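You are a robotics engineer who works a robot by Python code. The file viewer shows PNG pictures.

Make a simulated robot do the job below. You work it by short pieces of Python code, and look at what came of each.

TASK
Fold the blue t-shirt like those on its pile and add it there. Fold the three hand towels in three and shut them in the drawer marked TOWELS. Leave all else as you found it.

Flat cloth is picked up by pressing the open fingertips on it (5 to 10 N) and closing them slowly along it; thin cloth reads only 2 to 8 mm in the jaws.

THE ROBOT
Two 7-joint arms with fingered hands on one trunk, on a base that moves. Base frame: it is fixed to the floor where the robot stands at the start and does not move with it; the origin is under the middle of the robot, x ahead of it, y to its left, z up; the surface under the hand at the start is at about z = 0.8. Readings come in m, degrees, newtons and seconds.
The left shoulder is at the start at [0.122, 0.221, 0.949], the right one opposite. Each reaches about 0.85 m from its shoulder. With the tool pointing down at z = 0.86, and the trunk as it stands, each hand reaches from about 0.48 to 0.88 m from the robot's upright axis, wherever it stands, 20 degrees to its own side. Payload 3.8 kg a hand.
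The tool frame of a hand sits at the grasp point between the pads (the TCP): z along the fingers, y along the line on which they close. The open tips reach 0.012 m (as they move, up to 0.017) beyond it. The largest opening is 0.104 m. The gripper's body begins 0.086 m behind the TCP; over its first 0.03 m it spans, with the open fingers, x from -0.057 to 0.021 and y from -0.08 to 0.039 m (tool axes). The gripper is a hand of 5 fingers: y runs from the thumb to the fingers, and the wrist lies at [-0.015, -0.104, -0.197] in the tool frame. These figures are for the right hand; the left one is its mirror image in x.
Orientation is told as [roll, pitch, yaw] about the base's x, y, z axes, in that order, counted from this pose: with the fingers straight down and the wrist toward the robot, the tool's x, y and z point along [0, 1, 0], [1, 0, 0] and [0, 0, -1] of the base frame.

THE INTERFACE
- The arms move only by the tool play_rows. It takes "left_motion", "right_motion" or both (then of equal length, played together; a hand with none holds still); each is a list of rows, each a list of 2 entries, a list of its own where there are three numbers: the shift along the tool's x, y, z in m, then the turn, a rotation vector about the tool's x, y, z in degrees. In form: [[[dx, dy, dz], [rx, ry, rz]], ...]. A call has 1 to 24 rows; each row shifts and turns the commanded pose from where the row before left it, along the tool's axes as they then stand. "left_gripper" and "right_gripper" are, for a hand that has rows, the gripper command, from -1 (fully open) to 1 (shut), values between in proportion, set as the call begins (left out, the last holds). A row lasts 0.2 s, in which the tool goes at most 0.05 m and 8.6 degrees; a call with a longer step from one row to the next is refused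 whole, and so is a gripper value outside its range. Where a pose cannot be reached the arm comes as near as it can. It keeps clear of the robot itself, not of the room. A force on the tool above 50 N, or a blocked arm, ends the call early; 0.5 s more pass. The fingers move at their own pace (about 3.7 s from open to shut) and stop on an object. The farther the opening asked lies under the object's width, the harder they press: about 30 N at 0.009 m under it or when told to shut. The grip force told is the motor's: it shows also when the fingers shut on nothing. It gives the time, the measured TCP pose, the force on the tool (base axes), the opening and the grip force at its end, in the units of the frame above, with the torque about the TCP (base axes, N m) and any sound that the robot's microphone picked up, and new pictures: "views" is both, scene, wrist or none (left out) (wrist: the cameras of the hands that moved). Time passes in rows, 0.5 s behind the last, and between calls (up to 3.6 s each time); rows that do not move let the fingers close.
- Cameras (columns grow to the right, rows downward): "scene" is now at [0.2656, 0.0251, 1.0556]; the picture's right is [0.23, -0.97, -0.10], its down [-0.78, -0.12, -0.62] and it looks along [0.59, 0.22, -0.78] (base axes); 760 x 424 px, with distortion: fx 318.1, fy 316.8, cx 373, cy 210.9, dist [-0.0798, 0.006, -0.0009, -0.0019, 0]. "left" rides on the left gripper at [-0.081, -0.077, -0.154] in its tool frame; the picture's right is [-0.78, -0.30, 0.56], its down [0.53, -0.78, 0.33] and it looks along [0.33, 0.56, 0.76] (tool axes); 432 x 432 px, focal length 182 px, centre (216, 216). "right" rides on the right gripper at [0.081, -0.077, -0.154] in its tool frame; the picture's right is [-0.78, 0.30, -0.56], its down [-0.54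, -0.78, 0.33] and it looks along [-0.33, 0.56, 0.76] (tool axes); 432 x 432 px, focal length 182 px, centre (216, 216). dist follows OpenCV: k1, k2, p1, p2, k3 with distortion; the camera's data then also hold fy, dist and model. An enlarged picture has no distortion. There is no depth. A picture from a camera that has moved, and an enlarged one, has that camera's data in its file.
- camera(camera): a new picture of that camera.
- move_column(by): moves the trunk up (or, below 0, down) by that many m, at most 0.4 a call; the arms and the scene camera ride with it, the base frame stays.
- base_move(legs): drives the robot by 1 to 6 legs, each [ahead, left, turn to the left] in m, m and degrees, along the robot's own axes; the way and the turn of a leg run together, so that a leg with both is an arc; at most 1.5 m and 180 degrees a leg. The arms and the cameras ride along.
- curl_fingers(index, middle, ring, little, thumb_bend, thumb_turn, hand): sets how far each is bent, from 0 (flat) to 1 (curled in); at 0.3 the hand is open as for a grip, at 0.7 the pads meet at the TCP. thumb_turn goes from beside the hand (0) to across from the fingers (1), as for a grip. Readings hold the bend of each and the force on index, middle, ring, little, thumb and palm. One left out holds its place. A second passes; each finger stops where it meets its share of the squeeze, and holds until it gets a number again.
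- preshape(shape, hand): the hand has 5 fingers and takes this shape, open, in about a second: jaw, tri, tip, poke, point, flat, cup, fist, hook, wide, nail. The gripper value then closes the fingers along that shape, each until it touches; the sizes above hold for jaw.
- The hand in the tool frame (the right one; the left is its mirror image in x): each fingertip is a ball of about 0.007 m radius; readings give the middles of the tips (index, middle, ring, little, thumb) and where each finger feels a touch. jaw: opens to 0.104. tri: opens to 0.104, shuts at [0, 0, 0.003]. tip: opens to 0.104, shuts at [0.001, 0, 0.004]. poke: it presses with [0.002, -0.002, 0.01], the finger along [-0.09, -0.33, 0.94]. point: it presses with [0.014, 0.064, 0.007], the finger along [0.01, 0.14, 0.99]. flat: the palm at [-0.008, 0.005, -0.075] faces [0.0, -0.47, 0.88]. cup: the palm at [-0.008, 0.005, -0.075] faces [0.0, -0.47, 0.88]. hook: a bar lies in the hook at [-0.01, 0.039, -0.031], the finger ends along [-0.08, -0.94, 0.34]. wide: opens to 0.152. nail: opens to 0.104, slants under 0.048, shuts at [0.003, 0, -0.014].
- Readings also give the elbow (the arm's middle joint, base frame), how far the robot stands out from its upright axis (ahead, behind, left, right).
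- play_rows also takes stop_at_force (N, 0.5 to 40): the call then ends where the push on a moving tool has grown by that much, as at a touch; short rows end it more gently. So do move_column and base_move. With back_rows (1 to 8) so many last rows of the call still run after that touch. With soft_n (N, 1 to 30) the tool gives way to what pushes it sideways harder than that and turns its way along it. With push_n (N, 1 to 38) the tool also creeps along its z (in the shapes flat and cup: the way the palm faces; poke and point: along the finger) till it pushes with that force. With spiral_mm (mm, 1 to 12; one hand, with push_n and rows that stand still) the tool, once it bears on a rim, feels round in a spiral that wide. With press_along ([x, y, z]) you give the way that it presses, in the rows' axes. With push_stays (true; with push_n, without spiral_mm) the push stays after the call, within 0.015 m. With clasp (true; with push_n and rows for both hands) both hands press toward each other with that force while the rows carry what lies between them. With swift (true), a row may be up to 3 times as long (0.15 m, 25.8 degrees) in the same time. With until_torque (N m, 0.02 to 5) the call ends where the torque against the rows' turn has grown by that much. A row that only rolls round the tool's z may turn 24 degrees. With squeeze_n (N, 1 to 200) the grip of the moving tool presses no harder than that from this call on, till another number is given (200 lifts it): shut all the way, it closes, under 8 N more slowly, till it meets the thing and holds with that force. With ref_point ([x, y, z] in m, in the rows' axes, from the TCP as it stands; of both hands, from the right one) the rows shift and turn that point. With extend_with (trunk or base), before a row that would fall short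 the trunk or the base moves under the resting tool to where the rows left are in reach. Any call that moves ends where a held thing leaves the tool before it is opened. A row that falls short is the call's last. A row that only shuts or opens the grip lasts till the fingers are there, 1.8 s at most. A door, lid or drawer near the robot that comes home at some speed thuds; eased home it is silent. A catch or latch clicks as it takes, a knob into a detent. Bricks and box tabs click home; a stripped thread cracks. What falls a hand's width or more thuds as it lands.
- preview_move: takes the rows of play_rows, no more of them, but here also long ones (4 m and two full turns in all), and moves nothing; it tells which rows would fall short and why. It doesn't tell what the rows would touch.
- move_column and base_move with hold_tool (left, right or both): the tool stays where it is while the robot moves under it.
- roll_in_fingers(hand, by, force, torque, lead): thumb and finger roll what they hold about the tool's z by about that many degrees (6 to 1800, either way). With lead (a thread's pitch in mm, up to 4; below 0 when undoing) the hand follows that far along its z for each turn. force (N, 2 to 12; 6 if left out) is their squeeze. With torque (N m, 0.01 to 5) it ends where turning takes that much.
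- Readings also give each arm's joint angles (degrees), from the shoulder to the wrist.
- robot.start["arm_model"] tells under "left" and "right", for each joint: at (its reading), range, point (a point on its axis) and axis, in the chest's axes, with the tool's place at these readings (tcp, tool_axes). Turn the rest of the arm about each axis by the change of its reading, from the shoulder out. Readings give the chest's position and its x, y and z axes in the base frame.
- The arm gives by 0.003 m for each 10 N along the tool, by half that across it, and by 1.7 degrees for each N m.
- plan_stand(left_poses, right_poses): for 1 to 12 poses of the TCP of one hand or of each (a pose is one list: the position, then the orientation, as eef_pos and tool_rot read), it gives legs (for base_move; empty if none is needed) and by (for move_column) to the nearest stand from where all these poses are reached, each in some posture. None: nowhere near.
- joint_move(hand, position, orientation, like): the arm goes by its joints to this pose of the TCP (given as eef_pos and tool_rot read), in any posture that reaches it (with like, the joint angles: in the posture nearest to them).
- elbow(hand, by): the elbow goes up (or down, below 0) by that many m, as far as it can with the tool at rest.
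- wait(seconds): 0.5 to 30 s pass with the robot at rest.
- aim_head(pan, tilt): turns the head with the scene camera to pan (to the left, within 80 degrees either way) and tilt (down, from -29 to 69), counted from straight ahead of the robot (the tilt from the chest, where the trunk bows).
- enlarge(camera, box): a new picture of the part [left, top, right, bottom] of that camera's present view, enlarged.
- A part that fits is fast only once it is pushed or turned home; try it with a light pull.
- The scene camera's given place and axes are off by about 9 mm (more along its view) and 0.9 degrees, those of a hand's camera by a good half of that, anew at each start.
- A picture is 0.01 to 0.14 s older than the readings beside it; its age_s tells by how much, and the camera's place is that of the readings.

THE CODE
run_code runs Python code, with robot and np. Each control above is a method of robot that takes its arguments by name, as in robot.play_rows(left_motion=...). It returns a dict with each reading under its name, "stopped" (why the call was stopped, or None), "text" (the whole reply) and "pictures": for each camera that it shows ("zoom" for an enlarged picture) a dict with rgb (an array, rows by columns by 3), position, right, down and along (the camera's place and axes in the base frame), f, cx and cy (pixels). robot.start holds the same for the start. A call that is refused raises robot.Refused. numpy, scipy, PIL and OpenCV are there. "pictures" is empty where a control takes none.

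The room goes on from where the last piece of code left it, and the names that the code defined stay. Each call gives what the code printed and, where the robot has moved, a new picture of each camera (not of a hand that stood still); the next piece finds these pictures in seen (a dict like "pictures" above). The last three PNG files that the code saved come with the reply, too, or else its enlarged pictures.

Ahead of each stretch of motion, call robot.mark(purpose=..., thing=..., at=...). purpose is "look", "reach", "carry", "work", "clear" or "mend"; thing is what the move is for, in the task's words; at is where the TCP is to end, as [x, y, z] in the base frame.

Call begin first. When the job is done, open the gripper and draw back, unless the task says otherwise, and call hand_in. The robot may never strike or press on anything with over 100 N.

Request:
begin()

```text
The code runs in /workdir/runs/start0.
time_s: 0.0
left_eef_pos: [0.5198, 0.1251, 1.0205]
left_tool_rot: [-0.3, -0.1, -0.1]
left_contact_force: [0.0, 0.0, 0.0]
left_ft_torque: [0.0, 0.0, 0.0]
left_gripper_width: 0.1037
left_grip_force: 0.0
left_shape: jaw
left_bend: [0.3, 0.3, 0.3, 0.3, 0.3, 0.97]
left_finger forces: [0.0, 0.0, 0.1, 0.1, 0.0, 0.1]
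left_fingertips: [[-0.0058, 0.058, 0.0022], [0.0107, 0.0585, 0.0043], [0.0287, 0.06, -0.0001], [0.0425, 0.057, -0.0188], [0.0001, -0.0591, 0.0024]]
left_joint angles: [147.7, 47.3, -80.5, 109.9, 90.9, -97.3, 62.6]
left_elbow: [0.2999, 0.4159, 1.077]
right_eef_pos: [0.4902, -0.3219, 0.9288]
right_tool_rot: [-0.1, -0.3, 0.2]
right_contact_force: [0.0, 0.0, 0.0]
right_ft_torque: [0.0, 0.0, 0.0]
right_gripper_width: 0.1037
right_grip_force: 0.0
right_shape: jaw
right_bend: [0.3, 0.3, 0.3, 0.3, 0.3, 0.97]
right_finger forces: [0.1, 0.1, 0.0, 0.0, 0.1, 0.1]
right_fingertips: [[0.006, 0.0579, 0.003], [-0.0108, 0.0591, 0.0044], [-0.028, 0.0589, -0.0008], [-0.0427, 0.0568, -0.0187], [0.0005, -0.0594, 0.0024]]
right_joint angles: [68.7, 80.2, -7.6, 125.8, -97.6, 96.0, -143.6]
right_elbow: [0.1811, -0.508, 0.932]
trunk travel left (down, up): [-0.059, 0.397]
robot x, y, heading: [0.0037, 0.0009, -0.2]
stands out: [0.6, 0.32, 0.49, 0.58]
chest position: [0.0857, 0.0, 0.9646]
chest axes: [[0.9175, 0.0001, -0.3977], [0.0, 1.0, 0.0], [0.3977, 0.0, 0.9175]]
head pan, tilt: [14.2, 28.9]
at 0 s; pictures: scene, right, left
```

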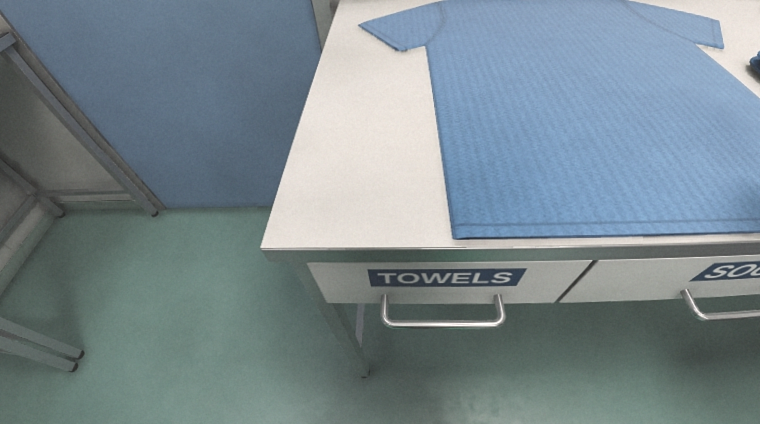

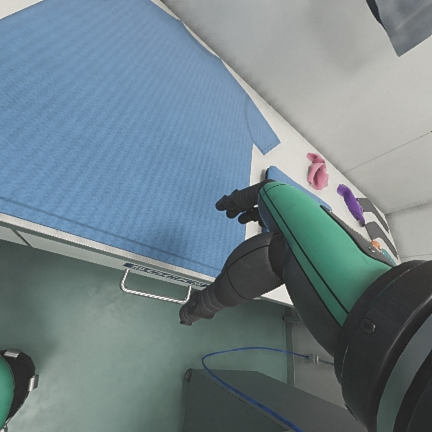

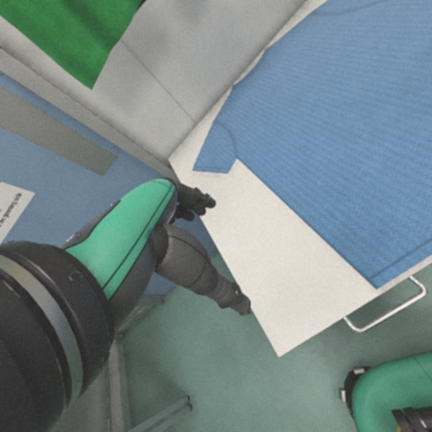

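```python
import numpy as np, cv2, json
from PIL import Image
s=robot.start
print(s.keys())
for k,v in s.items():
    if k not in('pictures','text'): print(k,v)
for k,p in s['pictures'].items():
    print(k,{a:(b if a!='rgb' else b.shape) for a,b in p.items()})
print([m for m in dir(robot) if not m.startswith('_')])
PICS={'start':s['pictures']}
robot.mark(purpose="look",thing="the table with t-shirt, pile and towels",at=[0.5,-0.3,0.93])
r=robot.aim_head(pan=-25,tilt=15)
print(r['text'])
PICS['h1']=r['pictures']
```

```text
dict_keys(['stopped', 'text', 'time_s', 'left_eef_pos', 'left_tool_rot', 'left_contact_force', 'left_ft_torque', 'left_gripper_width', 'left_grip_force', 'left_shape', 'left_bend', 'left_finger forces', 'left_fingertips', 'left_joint angles', 'left_elbow', 'right_eef_pos', 'right_tool_rot', 'right_contact_force', 'right_ft_torque', 'right_gripper_width', 'right_grip_force', 'right_shape', 'right_bend', 'right_finger forces', 'right_fingertips', 'right_joint angles', 'right_elbow', 'trunk travel left (down, up)', 'robot x, y, heading', 'stands out', 'chest position', 'chest axes', 'head pan, tilt', 'pictures', 'arm_model'])
stopped None
time_s 0.0
left_eef_pos [0.5198, 0.1251, 1.0205]
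left_tool_rot [-0.3, -0.1, -0.1]
left_contact_force [0.0, 0.0, 0.0]
left_ft_torque [0.0, 0.0, 0.0]
left_gripper_width 0.1037
left_grip_force 0.0
left_shape jaw
left_bend [0.3, 0.3, 0.3, 0.3, 0.3, 0.97]
left_finger forces [0.0, 0.0, 0.1, 0.1, 0.0, 0.1]
left_fingertips [[-0.0058, 0.058, 0.0022], [0.0107, 0.0585, 0.0043], [0.0287, 0.06, -0.0001], [0.0425, 0.057, -0.0188], [0.0001, -0.0591, 0.0024]]
left_joint angles [147.7, 47.3, -80.5, 109.9, 90.9, -97.3, 62.6]
left_elbow [0.2999, 0.4159, 1.077]
right_eef_pos [0.4902, -0.3219, 0.9288]
right_tool_rot [-0.1, -0.3, 0.2]
right_contact_force [0.0, 0.0, 0.0]
right_ft_torque [0.0, 0.0, 0.0]
right_gripper_width 0.1037
right_grip_force 0.0
right_shape jaw
right_bend [0.3, 0.3, 0.3, 0.3, 0.3, 0.97]
right_finger forces [0.1, 0.1, 0.0, 0.0, 0.1, 0.1]
right_fingertips [[0.006, 0.0579, 0.003], [-0.0108, 0.0591, 0.0044], [-0.028, 0.0589, -0.0008], [-0.0427, 0.0568, -0.0187], [0.0005, -0.0594, 0.0024]]
right_joint angles [68.7, 80.2, -7.6, 125.8, -97.6, 96.0, -143.6]
right_elbow [0.1811, -0.508, 0.932]
trunk travel left (down, up) [-0.059, 0.397]
robot x, y, heading [0.0037, 0.0009, -0.2]
stands out [0.6, 0.32, 0.49, 0.58]
chest position [0.0857, 0.0, 0.9646]
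chest axes [[0.9175, 0.0001, -0.3977], [0.0, 1.0, 0.0], [0.3977, 0.0, 0.9175]]
head pan, tilt [14.2, 28.9]
arm_model {'left': {'at': [147.7, 47.32, -80.5, 109.9, 90.85, -97.35, 62.59], 'range': [[-66.0, 170.0], [-23.0, 147.0], [-147.0, 147.0], [2.0, 144.0], [-164.0, 164.0], [-115.0, 115.0], [-172.0, 172.0]], 'point': [[0.0396, 0.1521, 0.0001], [0.0396, 0.2211, 0.0001], [0.0713, 0.2856, 0.0503], [0.1526, 0.4161, 0.1882], [0.1767, 0.3375, 0.2599], [0.2012, 0.1415, 0.3635], [0.2491, 0.1412, 0.3365]], 'axis': [[0.0, -1.0, 0.0], [-0.8454, 0.0, 0.5341], [-0.362, -0.7352, -0.5731], [0.8986, -0.1119, -0.4242], [-0.1098, 0.8789, -0.4643], [-0.4381, -0.4621, -0.7711], [-0.8708, 0.0054, 0.4915]], 'slides': [False, False, False, False, False, False, False], 'tcp': [0.3757, 0.1253, 0.2245], 'tool_axes': [[0.0037, 1.0, -0.0043], [0.9167, -0.0017, 0.3997], [0.3997, -0.0055, -0.9166]]}, 'right': {'at': [68.68, 80.16, -7.55, 125.77, -97.64, 96.04, -143.59], 'range': [[-66.0, 170.0], [-23.0, 147.0], [-147.0, 147.0], [2.0, 144.0], [-164.0, 164.0], [-115.0, 115.0], [-172.0, 172.0]], 'point': [[0.0396, -0.152, 0.0001], [0.0396, -0.2211, 0.0002], [0.0535, -0.3074, -0.0053], [0.1003, -0.5081, 0.008], [0.1436, -0.469, 0.1001], [0.2099, -0.3365, 0.2668], [0.2579, -0.3365, 0.24]], 'axis': [[0.0, -1.0, 0.0], [-0.3633, 0.0, -0.9317], [0.1593, -0.9853, -0.0621], [-0.8623, -0.1695, 0.4773], [0.297, 0.5942, 0.7475], [-0.2919, 0.8019, -0.5214], [0.8729, 0.0005, -0.4879]], 'slides': [False, False, False, False, False, False, False], 'tcp': [0.385, -0.3216, 0.1284], 'tool_axes': [[-0.0029, 1.0, -0.0041], [0.915, 0.0043, 0.4035], [0.4035, -0.0026, -0.915]]}}
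scene {'position': array([0.2656, 0.0251, 1.0556]), 'right': array([ 0.2257, -0.9693, -0.0979]), 'down': array([-0.778 , -0.1189, -0.617 ]), 'along': array([ 0.5864,  0.2154, -0.7809]), 'f': 318.1, 'cx': 373.0, 'cy': 210.9, 'fy': 316.8, 'dist': array([-0.0798,  0.006 , -0.0009, -0.0019,  0.    ]), 'model': 'radial', 'age_s': 0.026, 'rgb': (424, 760, 3)}
right {'position': array([ 0.4106, -0.2407,  1.0824]), 'right': array([ 0.2957, -0.774 ,  0.5599]), 'down': array([-0.7716, -0.5391, -0.3378]), 'along': array([ 0.5633, -0.3321, -0.7566]), 'f': 181.9, 'cx': 216.0, 'cy': 216.0, 'age_s': 0.04, 'rgb': (432, 432, 3)}
left {'position': array([0.4426, 0.0442, 1.1751]), 'right': array([-0.2947, -0.7781, -0.5546]), 'down': array([-0.7753,  0.534 , -0.3373]), 'along': array([ 0.5586,  0.3307, -0.7607]), 'f': 181.9, 'cx': 216.0, 'cy': 216.0, 'age_s': 0.023, 'rgb': (432, 432, 3)}
['Refused', 'start']
time_s: 1.5
left_eef_pos: [0.5198, 0.1251, 1.0206]
left_tool_rot: [-0.3, -0.1, -0.1]
left_contact_force: [0.0, 0.1, 0.1]
left_ft_torque: [-0.01, 0.01, -0.01]
left_gripper_width: 0.1037
left_grip_force: 0.0
left_shape: jaw
left_bend: [0.3, 0.3, 0.3, 0.3, 0.3, 0.97]
left_finger forces: [0.0, 0.0, 0.1, 0.0, 0.1, 0.0]
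left_fingertips: [[-0.0058, 0.058, 0.0022], [0.0107, 0.0585, 0.0043], [0.0287, 0.06, -0.0001], [0.0425, 0.057, -0.0188], [0.0001, -0.0591, 0.0024]]
left_joint angles: [147.7, 47.3, -80.5, 109.9, 90.9, -97.4, 62.6]
left_elbow: [0.2999, 0.4159, 1.077]
right_eef_pos: [0.4902, -0.3219, 0.9288]
right_tool_rot: [-0.1, -0.3, 0.2]
right_contact_force: [0.0, 0.0, 0.0]
right_ft_torque: [0.0, 0.0, 0.0]
right_gripper_width: 0.1037
right_grip_force: 0.0
right_shape: jaw
right_bend: [0.3, 0.3, 0.3, 0.3, 0.3, 0.97]
right_finger forces: [0.0, 0.1, 0.0, 0.0, 0.1, 0.1]
right_fingertips: [[0.006, 0.0579, 0.003], [-0.0108, 0.0591, 0.0044], [-0.028, 0.0589, -0.0008], [-0.0427, 0.0568, -0.0187], [0.0005, -0.0594, 0.0024]]
right_joint angles: [68.7, 80.2, -7.6, 125.8, -97.6, 96.0, -143.6]
right_elbow: [0.1811, -0.508, 0.932]
trunk travel left (down, up): [-0.059, 0.397]
robot x, y, heading: [0.0037, 0.0009, -0.2]
stands out: [0.6, 0.32, 0.49, 0.58]
chest position: [0.0857, 0.0, 0.9646]
chest axes: [[0.9175, 0.0001, -0.3976], [0.0, 1.0, 0.0], [0.3976, 0.0, 0.9175]]
head pan, tilt: [-25.1, 15.1]
at 1 s; pictures: scene
```

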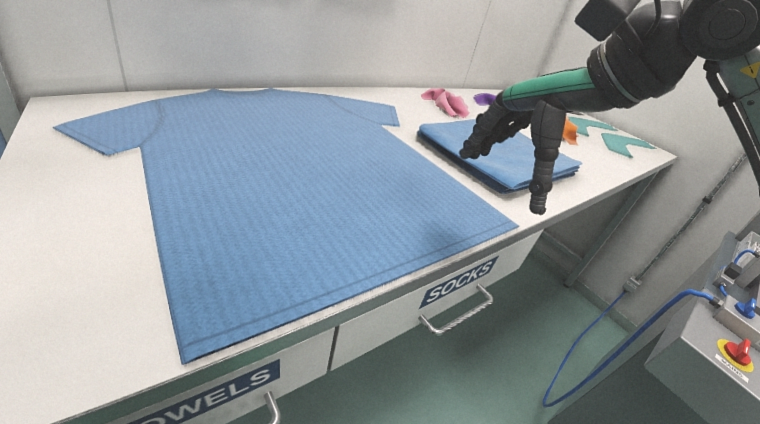

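```python
def brief(r,keys=None):
    out=[]
    for k in ['stopped','time_s','left_eef_pos','left_tool_rot','left_contact_force','left_gripper_width','left_grip_force','right_eef_pos','right_tool_rot','right_contact_force','right_gripper_width','right_grip_force','robot x, y, heading','trunk travel left (down, up)','chest position']+(keys or []):
        if k in r: out.append(f"{k}: {r[k]}")
    print('\n'.join(out))
def save(p,name,scale=1):
    im=Image.fromarray(p['rgb'])
    if scale!=1: im=im.resize((int(im.width*scale),int(im.height*scale)),Image.LANCZOS)
    im.save(name)
robot.mark(purpose="look",thing="the table with t-shirt, pile and towels",at=[0.5,-0.32,1.25])
r=robot.move_column(by=0.35)
print(r['text'])
r=robot.aim_head(pan=-35,tilt=35)
PICS['h2']=r['pictures']
print(r['pictures']['scene']['position'],r['pictures']['scene']['along'])
```

```text
time_s: 6.4
left_eef_pos: [0.52, 0.1255, 1.3699]
left_tool_rot: [-0.1, 0.0, 0.0]
left_contact_force: [0.4, 0.2, 0.1]
left_ft_torque: [-0.01, 0.05, -0.02]
left_gripper_width: 0.1037
left_grip_force: 0.0
left_shape: jaw
left_bend: [0.3, 0.3, 0.3, 0.3, 0.3, 0.97]
left_finger forces: [0.0, 0.0, 0.0, 0.1, 0.1, 0.0]
left_fingertips: [[-0.0058, 0.058, 0.0022], [0.0107, 0.0585, 0.0043], [0.0287, 0.06, -0.0001], [0.0425, 0.057, -0.0188], [0.0001, -0.0591, 0.0024]]
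left_joint angles: [95.2, 34.2, -57.6, 93.3, 63.9, -102.9, 48.6]
left_elbow: [0.265, 0.365, 1.3782]
right_eef_pos: [0.4896, -0.3216, 1.2776]
right_tool_rot: [-0.2, -0.2, 0.4]
right_contact_force: [-0.4, -0.1, 0.0]
right_ft_torque: [0.01, -0.04, 0.0]
right_gripper_width: 0.1037
right_grip_force: 0.0
right_shape: jaw
right_bend: [0.3, 0.3, 0.3, 0.3, 0.3, 0.97]
right_finger forces: [0.0, 0.1, 0.1, 0.0, 0.0, 0.0]
right_fingertips: [[0.006, 0.0579, 0.003], [-0.0108, 0.0591, 0.0044], [-0.028, 0.0589, -0.0008], [-0.0427, 0.0568, -0.0187], [0.0005, -0.0594, 0.0024]]
right_joint angles: [65.4, 66.6, -37.2, 108.2, -111.7, 89.8, -149.4]
right_elbow: [0.1421, -0.482, 1.306]
trunk travel left (down, up): [-0.409, 0.047]
robot x, y, heading: [0.0037, 0.0009, -0.2]
stands out: [0.6, 0.32, 0.45, 0.56]
chest position: [-0.0277, 0.0, 1.3406]
chest axes: [[1.0, 0.0, -0.0069], [0.0, 1.0, 0.0], [0.0069, 0.0, 1.0]]
head pan, tilt: [-25.1, 15.1]
[ 0.0838 -0.0565  1.4841] [ 0.6666 -0.4696 -0.5788]
at 8 s; pictures: scene, right, left
```

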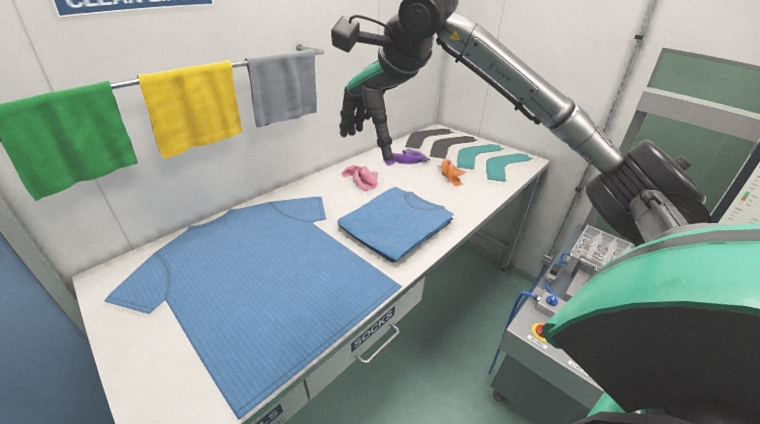

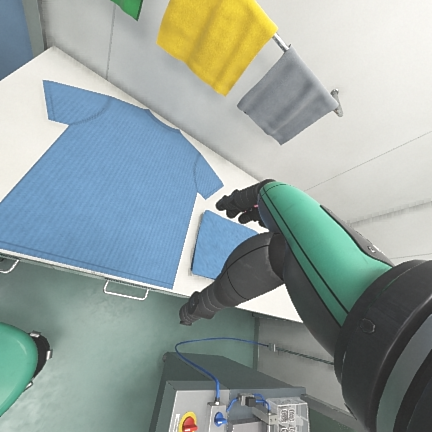

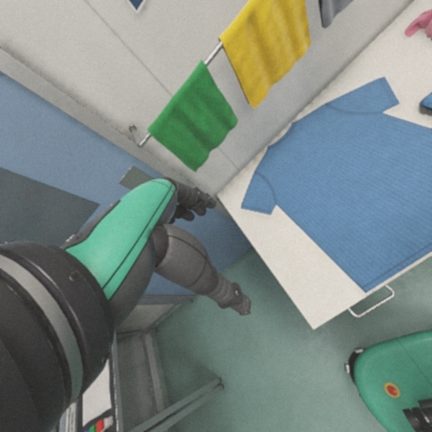

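```python
PICS['h2all']=dict(seen)
r=robot.enlarge(camera='scene',box=[325,170,465,275]); PICS['z_pile']=r['pictures']['zoom']; save(PICS['z_pile'],'a.png')
print({a:(b if a!='rgb' else b.shape) for a,b in PICS['z_pile'].items()})
r=robot.enlarge(camera='scene',box=[0,20,340,215]); PICS['z_rail']=r['pictures']['zoom']; save(PICS['z_rail'],'b.png')
r=robot.enlarge(camera='scene',box=[320,110,560,220]); PICS['z_socks']=r['pictures']['zoom']; save(PICS['z_socks'],'c.png')
```

```text
{'position': array([ 0.0838, -0.0565,  1.4841]), 'right': array([-0.5737, -0.8191,  0.0038]), 'down': array([-0.4759,  0.3295, -0.8154]), 'along': array([ 0.6666, -0.4696, -0.5788]), 'f': 1257.8, 'cx': 291.2, 'cy': 163.7, 'age_s': 0.026, 'rgb': (422, 760, 3)}
at 8 s; pictures: a.png, b.png, c.png
```

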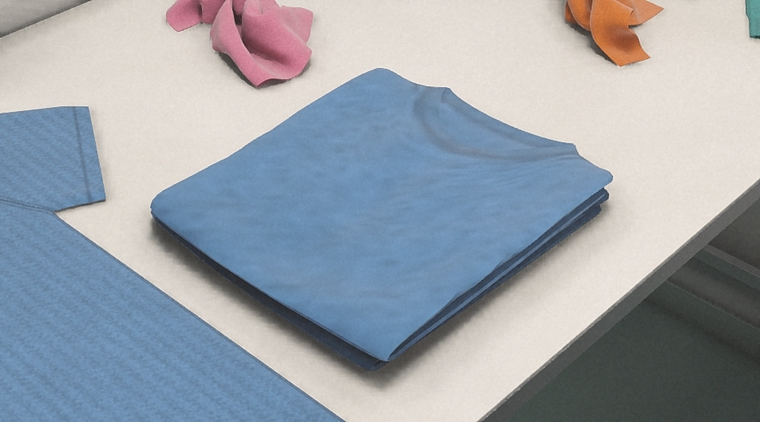

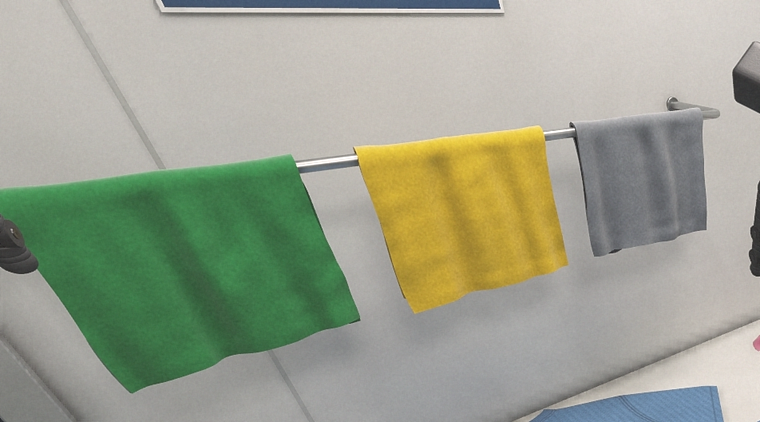

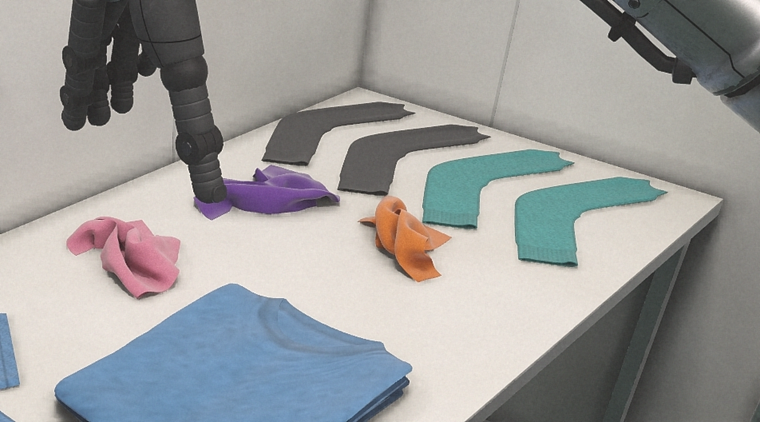

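```python
def ray(p,u,v):
    fx=p['f']; fy=p.get('fy',fx)
    if 'dist' in p and p['dist'] is not None:
        K=np.array([[fx,0,p['cx']],[0,fy,p['cy']],[0,0,1]])
        x,y=cv2.undistortPoints(np.array([[[u,v]]],float),K,np.array(p['dist'],float))[0,0]
    else:
        x=(u-p['cx'])/fx; y=(v-p['cy'])/fy
    d=np.array(p['right'])*x+np.array(p['down'])*y+np.array(p['along'])
    return np.array(p['position'],float),d/np.linalg.norm(d)
def onz(p,u,v,z=0.8):
    o,d=ray(p,u,v); return o+d*(z-o[2])/d[2]
def onx(p,u,v,x):
    o,d=ray(p,u,v); return o+d*(x-o[0])/d[0]
def proj(p,P):
    P=np.atleast_2d(np.array(P,float))-np.array(p['position'])
    R=np.array([p['right'],p['down'],p['along']])
    c=P@R.T
    x=c[:,0]/c[:,2]; y=c[:,1]/c[:,2]
    if 'dist' in p and p['dist'] is not None:
        k1,k2,p1,p2,k3=p['dist']; r2=x*x+y*y
        rad=1+k1*r2+k2*r2*r2+k3*r2**3
        x,y=x*rad+2*p1*x*y+p2*(r2+2*x*x), y*rad+p1*(r2+2*y*y)+2*p2*x*y
    uv=np.stack([p['cx']+p['f']*x,p['cy']+p.get('fy',p['f'])*y],1)
    uv[c[:,2]<=0.01]=-1e4
    return uv
def tri(obs):
    A=np.zeros((3,3));b=np.zeros(3)
    rs=[ray(*o) for o in obs]
    for o,d in rs:
        M=np.eye(3)-np.outer(d,d);A+=M;b+=M@o
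    X=np.linalg.solve(A,b)
    return X,[round(float(np.linalg.norm(np.cross(X-o,d))),4) for o,d in rs]
def topview(p,xr=(0.35,1.35),yr=(-1.0,0.6),z=0.8,res=0.0015,grid=True,name=None):
    xs=np.arange(xr[1],xr[0],-res); ys=np.arange(yr[1],yr[0],-res)
    X,Y=np.meshgrid(xs,ys,indexing='ij')
    uv=proj(p,np.stack([X.ravel(),Y.ravel(),np.full(X.size,z)],1)).astype(np.float32)
    im=cv2.remap(p['rgb'],uv[:,0].reshape(X.shape),uv[:,1].reshape(X.shape),cv2.INTER_CUBIC)
    im=np.ascontiguousarray(im)
    if grid:
        ov=im.copy()
        for x in np.arange(np.ceil(xr[0]*10)/10,xr[1],0.1):
            r_=int(round((xr[1]-x)/res)); cv2.line(ov,(0,r_),(im.shape[1],r_),(255,0,0),1); cv2.putText(im,f"{x:.1f}",(2,r_-2),0,0.45,(255,0,0),1);cv2.putText(ov,f"{x:.1f}",(2,r_-2),0,0.45,(255,0,0),1)
        for y in np.arange(np.ceil(yr[0]*10)/10,yr[1],0.1):
            c=int(round((yr[1]-y)/res)); cv2.line(ov,(c,0),(c,im.shape[0]),(255,0,0),1); cv2.putText(im,f"{y:.1f}",(c+2,12),0,0.45,(255,0,0),1);cv2.putText(ov,f"{y:.1f}",(c+2,12),0,0.45,(255,0,0),1)
        im=cv2.addWeighted(im,0.7,ov,0.3,0)
    if name: Image.fromarray(im).save(name)
    return im
np.set_printoptions(precision=4,suppress=True)
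h1=PICS['h1']['scene'];h2=PICS['h2']['scene'];s0=PICS['start']['scene']
print('hem L',tri([(s0,453,239),(h1,182,364),(h2,238,417)]))
print('hem R',tri([(h1,518,227),(h2,401,287)]))
print('sleeve L top',tri([(s0,358,25),(h1,53,127),(h2,104,300)]))
print('table far left',tri([(h1,30,97),(h2,72,277)]))
print('table right near',tri([(h1,677,157),(h2,550,160)]))
topview(h2,xr=(0.35,1.35),yr=(-1.9,0.6),res=0.002,name='a.png')
r=robot.enlarge(camera='scene',box=[335,140,475,200]); PICS['z_rags']=r['pictures']['zoom']; save(PICS['z_rags'],'b.png')
r=robot.enlarge(camera='scene',box=[30,0,250,60]); save(r['pictures']['zoom'],'c.png')
```

```text
hem L (array([0.4446, 0.0143, 0.7886]), [0.0021, 0.0021, 0.0039])
hem R (array([ 0.5221, -0.4635,  0.8016]), [0.002, 0.002])
sleeve L top (array([0.9552, 0.2482, 0.7917]), [0.0043, 0.0033, 0.0037])
table far left (array([1.1057, 0.3358, 0.8003]), [0.0028, 0.0028])
table right near (array([ 0.7443, -1.6456,  0.7763]), [0.0044, 0.0044])
at 8 s; pictures: a.png, b.png, c.png
```

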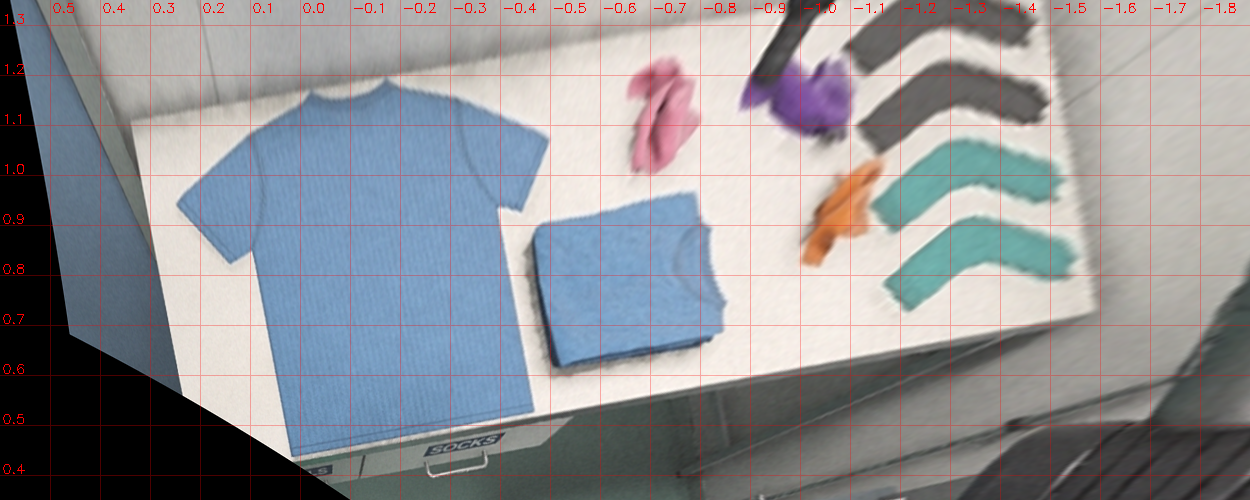

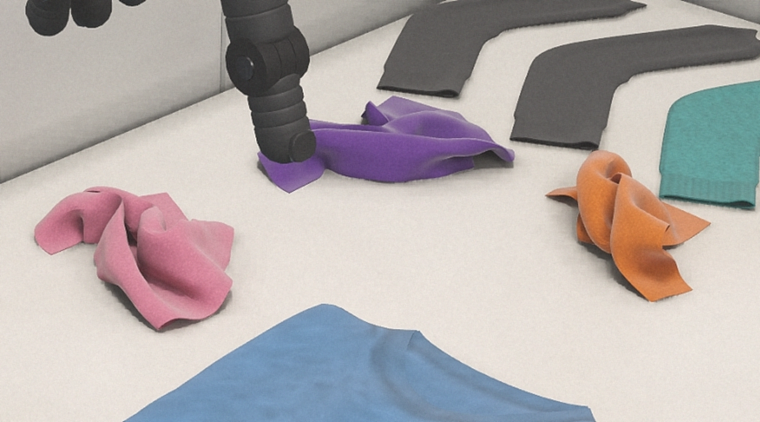

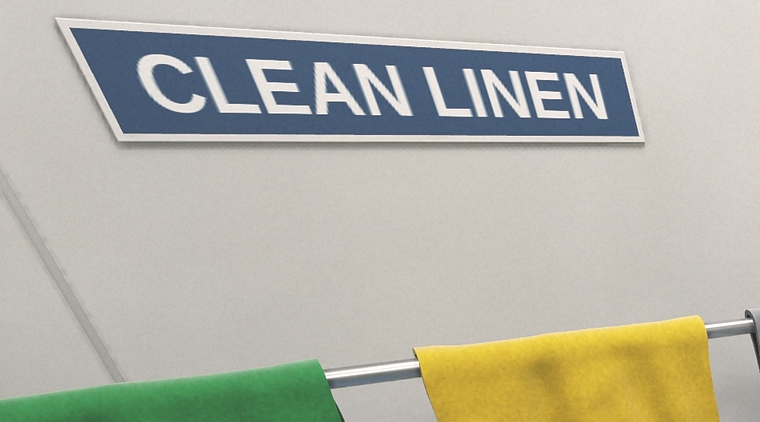

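```python
robot.mark(purpose="look",thing="the hand towels on the rail and the t-shirt",at=[0.49,-0.32,1.28])
r=robot.aim_head(pan=-2,tilt=33)
PICS['h3']=r['pictures']; h3=r['pictures']['scene']
save(h3,'a.png',2)
save(PICS['h2all']['right'],'b.png',2.5)
save(PICS['h2all']['left'],'c.png',2.5)
```

```text
at 9 s; pictures: scene, a.png, b.png, c.png
```

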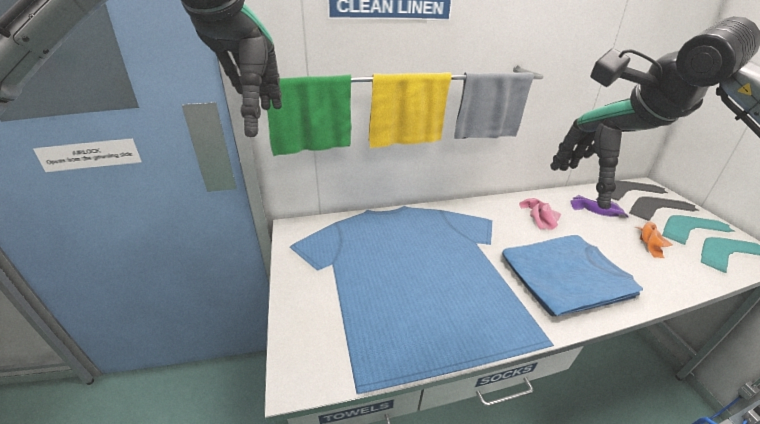

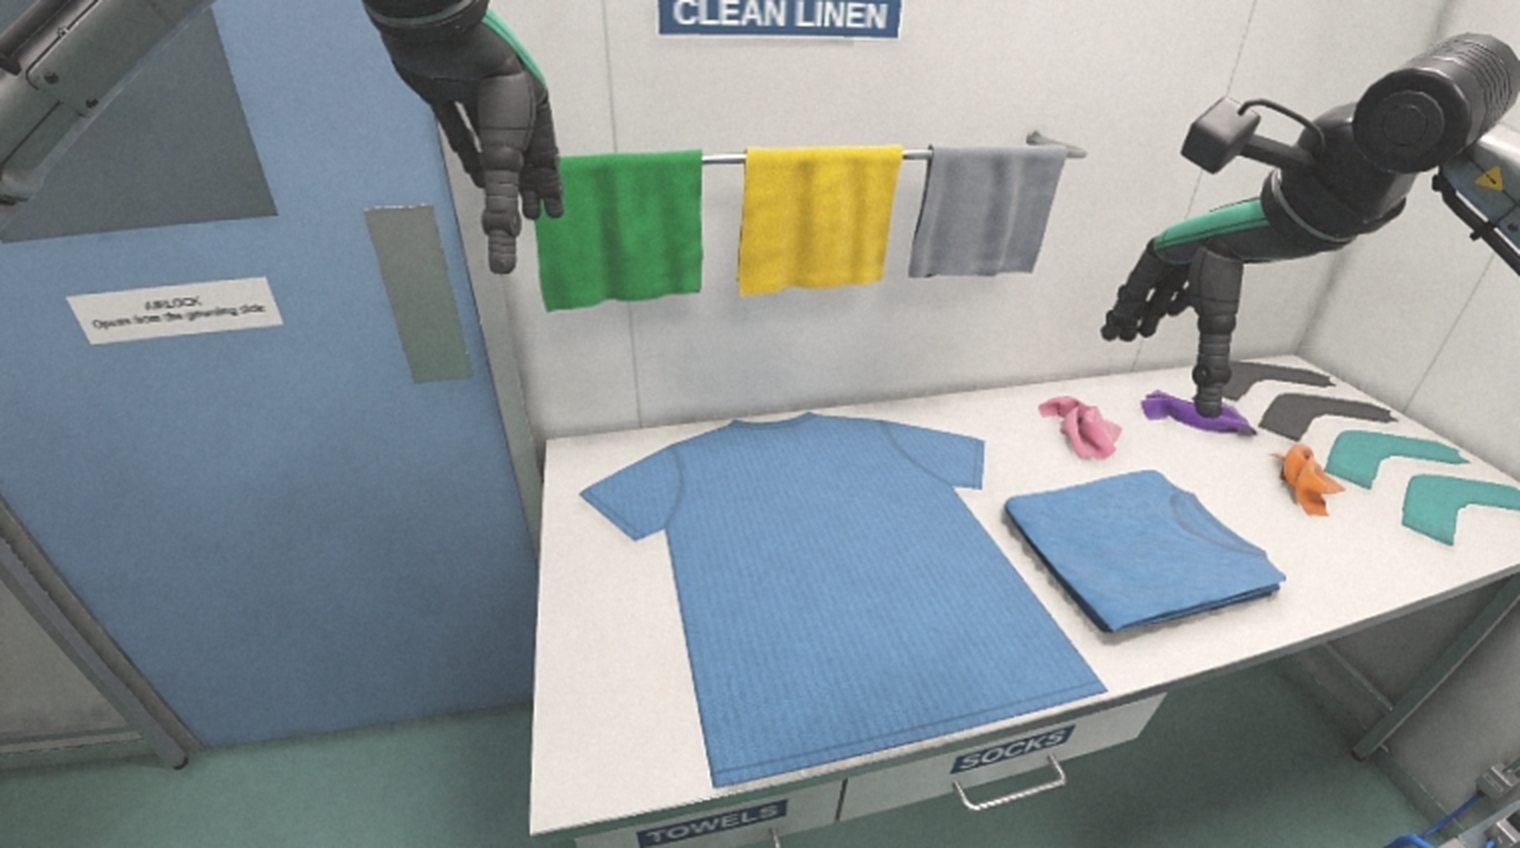

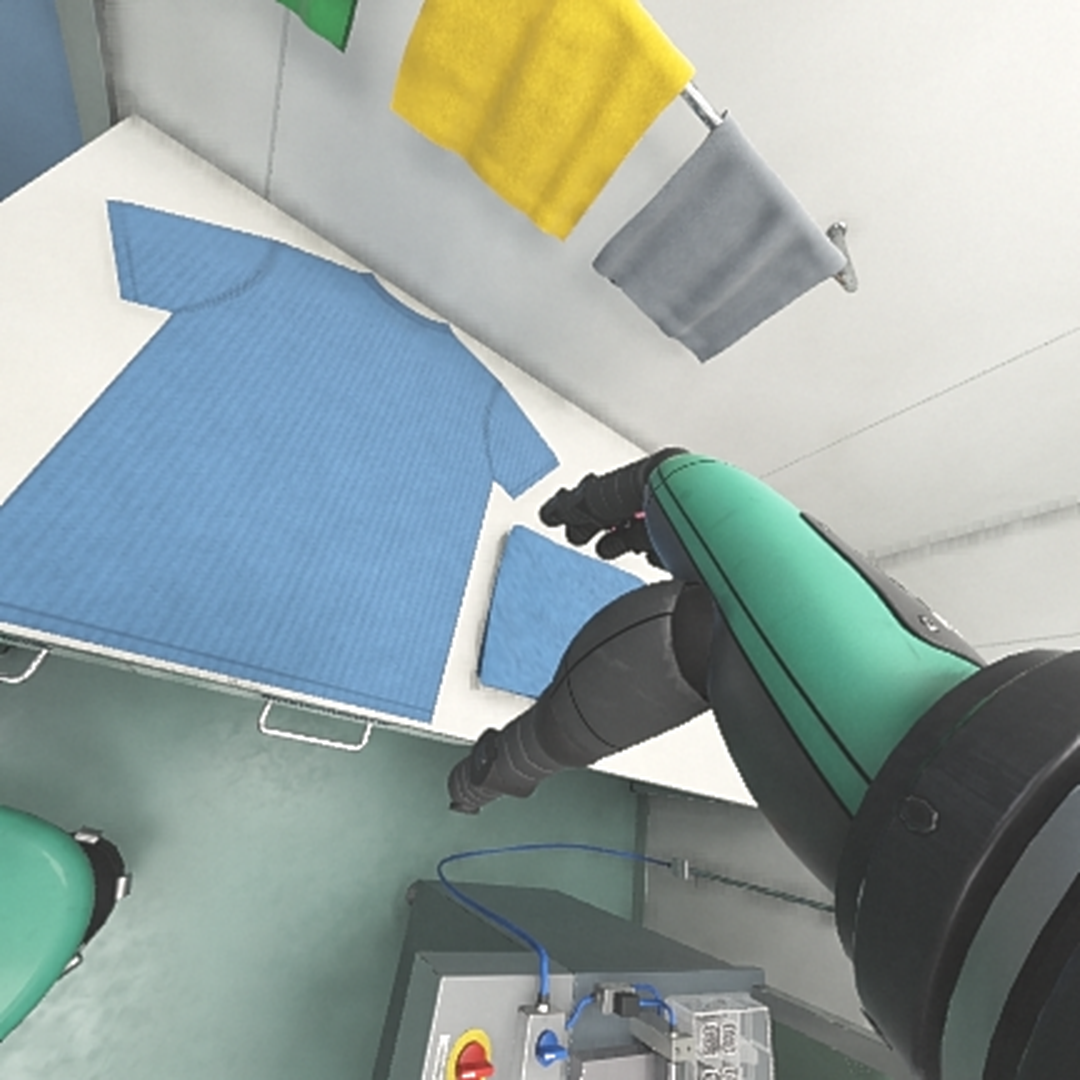

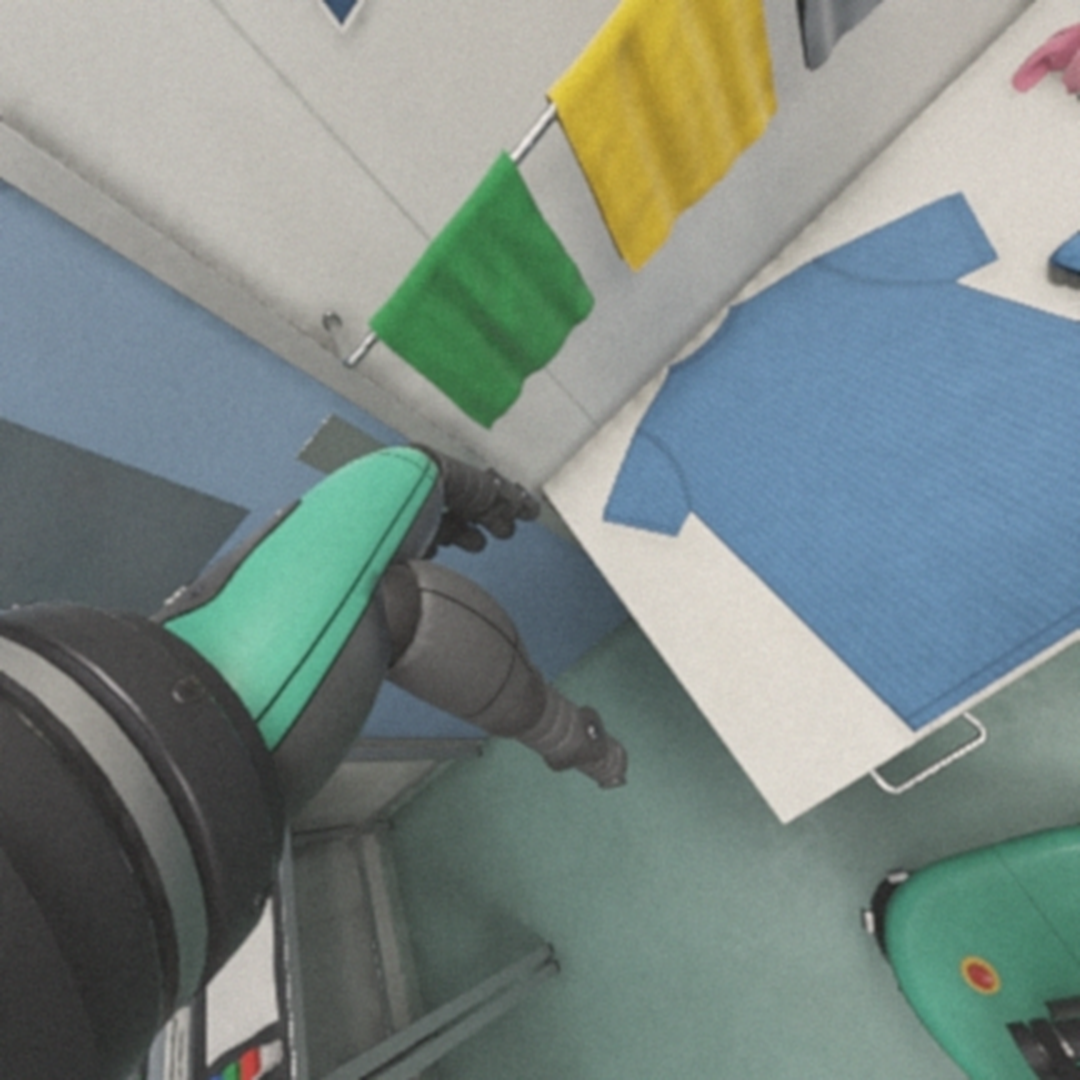

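```python
R2=PICS['h2all']['right'];L2=PICS['h2all']['left']
k=2.5
def T(name,obs):
    X,e=tri(obs); print(name,X,e); return X
P={}
P['g_tr']=T('green top R',[(h3,702/2,150/2),(L2,505/k,152/k),(h2,109,81)])
P['g_br']=T('green bot R',[(h3,701/2,292/2),(L2,594/k,303/k),(R2,345/k,50/k),(h2,137,174)])
P['g_bl']=T('green bot L',[(h3,548/2,311/2),(L2,490/k,428/k),(h2,36,199)])
P['y_tl']=T('yel top L',[(h3,746/2,149/2),(L2,549/k,95/k),(h2,138,75)])
P['y_tr']=T('yel top R',[(h3,902/2,146/2),(R2,695/k,72/k),(h2,231,61)])
P['y_bl']=T('yel bot L',[(h3,741/2,295/2),(L2,636/k,270/k),(R2,391/k,108/k),(h2,164,158)])
P['y_br']=T('yel bot R',[(h3,882/2,281/2),(L2,777/k,108/k),(R2,565/k,240/k),(h2,243,131)])
P['s_tl']=T('grey top L',[(h3,931/2,146/2),(R2,725/k,112/k),(h2,245,59)])
P['s_tr']=T('grey top R',[(h3,1065/2,146/2),(R2,846/k,260/k),(h2,315,50)])
P['s_bl']=T('grey bot L',[(h3,911/2,277/2),(R2,593/k,265/k),(L2,812/k,69/k),(h2,257,126)])
P['s_br']=T('grey bot R',[(h3,1033/2,271/2),(R2,703/k,362/k),(h2,317,112)])
P['railR']=T('rail R end',[(h3,1085/2,154/2),(R2,853/k,289/k),(h2,323,52)])
P['wallR']=T('rail wall R',[(h3,1034/2,138/2),(R2,838/k,230/k),(h2,299,47)])
P['t_fl']=T('table front L',[(h3,530/2,834/2),(L2,785/k,823/k),(s0,261,248)])
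P['t_bl']=T('table back L',[(h3,546/2,439/2),(L2,543/k,488/k),(R2,133/k,115/k),(h1,30,97),(h2,72,277)])
P['hemL']=T('hem L',[(h3,714/2,786/2),(L2,916/k,732/k),(s0,453,239),(h1,182,364),(h2,238,417)])
P['hemR']=T('hem R',[(h3,1107/2,690/2),(R2,431/k,722/k),(h1,518,227),(h2,401,287)])
P['slL1']=T('sleeveL top',[(h3,580/2,494/2),(L2,604/k,520/k),(R2,107/k,201/k),(h1,53,127),(h2,104,300),(s0,358,25)])
P['slR1']=T('sleeveR top',[(h3,985/2,440/2),(L2,962/k,193/k),(R2,560/k,463/k),(h1,395,106),(h2,322,197)])
r=robot.enlarge(camera='scene',box=[320,190,500,290]); PICS['z_collar']=r['pictures']['zoom']; save(PICS['z_collar'],'a.png')
r=robot.enlarge(camera='scene',box=[490,225,655,325]); PICS['z_pile2']=r['pictures']['zoom']; save(PICS['z_pile2'],'b.png')
r=robot.enlarge(camera='scene',box=[260,50,560,170]); PICS['z_rail2']=r['pictures']['zoom']; save(PICS['z_rail2'],'c.png')
```

```text
green top R [0.9849 0.0184 1.3362] [0.0036, 0.0015, 0.0024]
green bot R [1.0023 0.0315 1.1247] [0.0035, 0.0113, 0.0098, 0.0208]
green bot L [0.9383 0.2371 1.133 ] [0.0066, 0.0099, 0.0053]
yel top L [ 0.998  -0.0405  1.3361] [0.0052, 0.0022, 0.0032]
yel top R [ 1.0231 -0.2573  1.3363] [0.0052, 0.0035, 0.0039]
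yel bot L [ 0.9842 -0.0333  1.1351] [0.0065, 0.0078, 0.0013, 0.001]
yel bot R [ 1.0365 -0.2532  1.1387] [0.0092, 0.0063, 0.004, 0.0021]
grey top L [ 1.0418 -0.3019  1.3338] [0.0042, 0.0032, 0.0015]
grey top R [ 1.0593 -0.5149  1.3358] [0.0071, 0.0061, 0.0077]
grey bot L [ 1.0428 -0.2993  1.1413] [0.0077, 0.0025, 0.0063, 0.0019]
grey bot R [ 1.1083 -0.5299  1.1236] [0.0037, 0.0048, 0.0039]
rail R end [ 1.0926 -0.5642  1.3207] [0.006, 0.0052, 0.0027]
rail wall R [ 1.1982 -0.5281  1.3272] [0.0081, 0.0063, 0.003]
table front L [0.3931 0.1935 0.8025] [0.0088, 0.0088, 0.0004]
table back L [1.0737 0.321  0.8159] [0.0089, 0.0144, 0.0029, 0.0048, 0.007]
hem L [0.4351 0.0111 0.8059] [0.006, 0.0112, 0.0032, 0.0025, 0.0053]
hem R [ 0.5231 -0.4635  0.8017] [0.0021, 0.0004, 0.0029, 0.0011]
sleeveL top [0.9201 0.2343 0.8103] [0.0061, 0.0154, 0.0067, 0.002, 0.0093, 0.0076]
sleeveR top [ 1.0569 -0.4984  0.807 ] [0.0069, 0.0127, 0.0075, 0.006, 0.0022]
at 9 s; pictures: a.png, b.png, c.png
```

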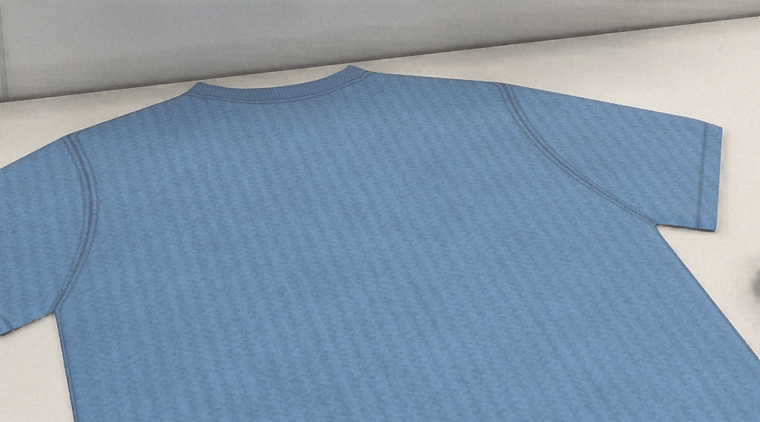

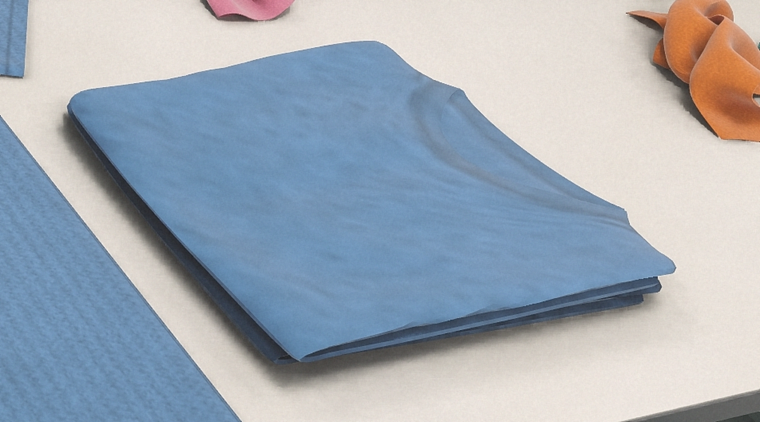

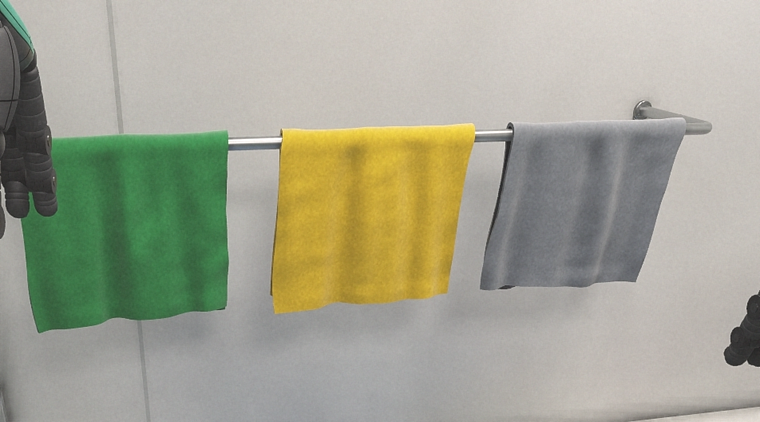

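```python
L0=PICS['start']['left'];R0=PICS['start']['right']
VIEWS={'s0':('scene',s0),'h1':('scene',h1),'h2':('scene',h2),'h3':('scene',h3),'L2':('left',L2),'R2':('right',R2),'L0':('left',L0),'R0':('right',R0)}
def f2(u,v,k): return ((u+0.5)/k-0.5,(v+0.5)/k-0.5)
OBS={
't_fl':{'h3':f2(530,834,2),'L2':f2(785,823,2.5),'s0':(261,248),'L0':(279,357)},
't_bl':{'h3':f2(546,439,2),'L2':f2(543,488,2.5),'R2':f2(133,115,2.5),'h1':(30,97),'h2':(72,277),'L0':(168,159)},
't_fr':{'h1':(677,157),'h2':(550,160)},
'hemL':{'h3':f2(714,786,2),'L2':f2(916,732,2.5),'s0':(453,239),'h1':(182,364),'h2':(238,417),'L0':(376,289)},
'hemR':{'h3':f2(1107,690,2),'R2':f2(431,722,2.5),'h1':(518,227),'h2':(401,287),'R0':(217,278)},
'slL1':{'h3':f2(580,494,2),'L2':f2(604,520,2.5),'R2':f2(107,201,2.5),'h1':(53,127),'h2':(104,300),'s0':(358,25),'L0':(192,170)},
'slL2':{'h3':f2(636,540,2),'L2':f2(677,535,2.5),'R2':f2(122,298,2.5),'h1':(107,155),'h2':(148,314),'s0':(401,51),'L0':(228,173)},
'pitL':{'h3':f2(665,530,2),'L2':f2(692,512,2.5),'R2':f2(172,312,2.5),'h1':(140,147),'h2':(164,300),'s0':(426,46),'L0':(237,158)},
'slR1':{'h3':f2(985,440,2),'L2':f2(962,193,2.5),'R2':f2(560,463,2.5),'h1':(395,106),'h2':(322,197),'s0':(720,21),'R0':(280,142)},
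'slR2':{'h3':f2(982,489,2),'L2':f2(999,259,2.5),'R2':f2(514,499,2.5),'h1':(399,126),'h2':(326,219),'s0':(724,48),'R0':(264,155)},
'pitR':{'h3':f2(955,487,2),'L2':f2(960,283,2.5),'R2':f2(493,482,2.5),'h1':(383,126),'h2':(313,222),'s0':(696,44),'R0':(253,144)},
'g_tr':{'h3':f2(702,150,2),'L2':f2(505,152,2.5),'h2':(109,81)},
'g_bl':{'h3':f2(548,311,2),'L2':f2(490,428,2.5),'h2':(36,199)},
'y_tl':{'h3':f2(746,149,2),'L2':f2(549,95,2.5),'h2':(138,75)},
'y_tr':{'h3':f2(902,146,2),'R2':f2(695,72,2.5),'h2':(231,61)},
'y_bl':{'h3':f2(741,295,2),'L2':f2(636,270,2.5),'R2':f2(391,108,2.5),'h2':(164,158)},
'y_br':{'h3':f2(882,281,2),'L2':f2(777,108,2.5),'R2':f2(565,240,2.5),'h2':(243,131)},
's_bl':{'h3':f2(911,277,2),'R2':f2(593,265,2.5),'L2':f2(812,69,2.5),'h2':(257,126)},
's_br':{'h3':f2(1033,271,2),'R2':f2(703,362,2.5),'h2':(317,112)},
}
def sheet(OBS,names,fn,h=8,k=7):
    rows=[]
    for n in names:
        row=[]
        for vn in VIEWS:
            t=np.zeros(((2*h+1)*k,(2*h+1)*k,3),np.uint8)
            if vn in OBS[n]:
                u,v=OBS[n][vn]; im=VIEWS[vn][1]['rgb']
                M=np.array([[1/k,0,u-((2*h+1)*k-1)/2/k],[0,1/k,v-((2*h+1)*k-1)/2/k]])
                t=cv2.warpAffine(im,M,t.shape[:2],flags=cv2.INTER_CUBIC|cv2.WARP_INVERSE_MAP)
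                c=t.shape[0]//2; cv2.circle(t,(c,c),2,(255,0,0),-1); cv2.putText(t,n+' '+vn,(2,12),0,0.4,(255,0,0),1)
            row.append(t)
        rows.append(np.hstack(row))
    Image.fromarray(np.vstack(rows)).save(fn)
names=list(OBS)
sheet(OBS,names[:11],'a.png'); sheet(OBS,names[11:],'b.png')
```

```text
at 9 s; pictures: a.png, b.png
```

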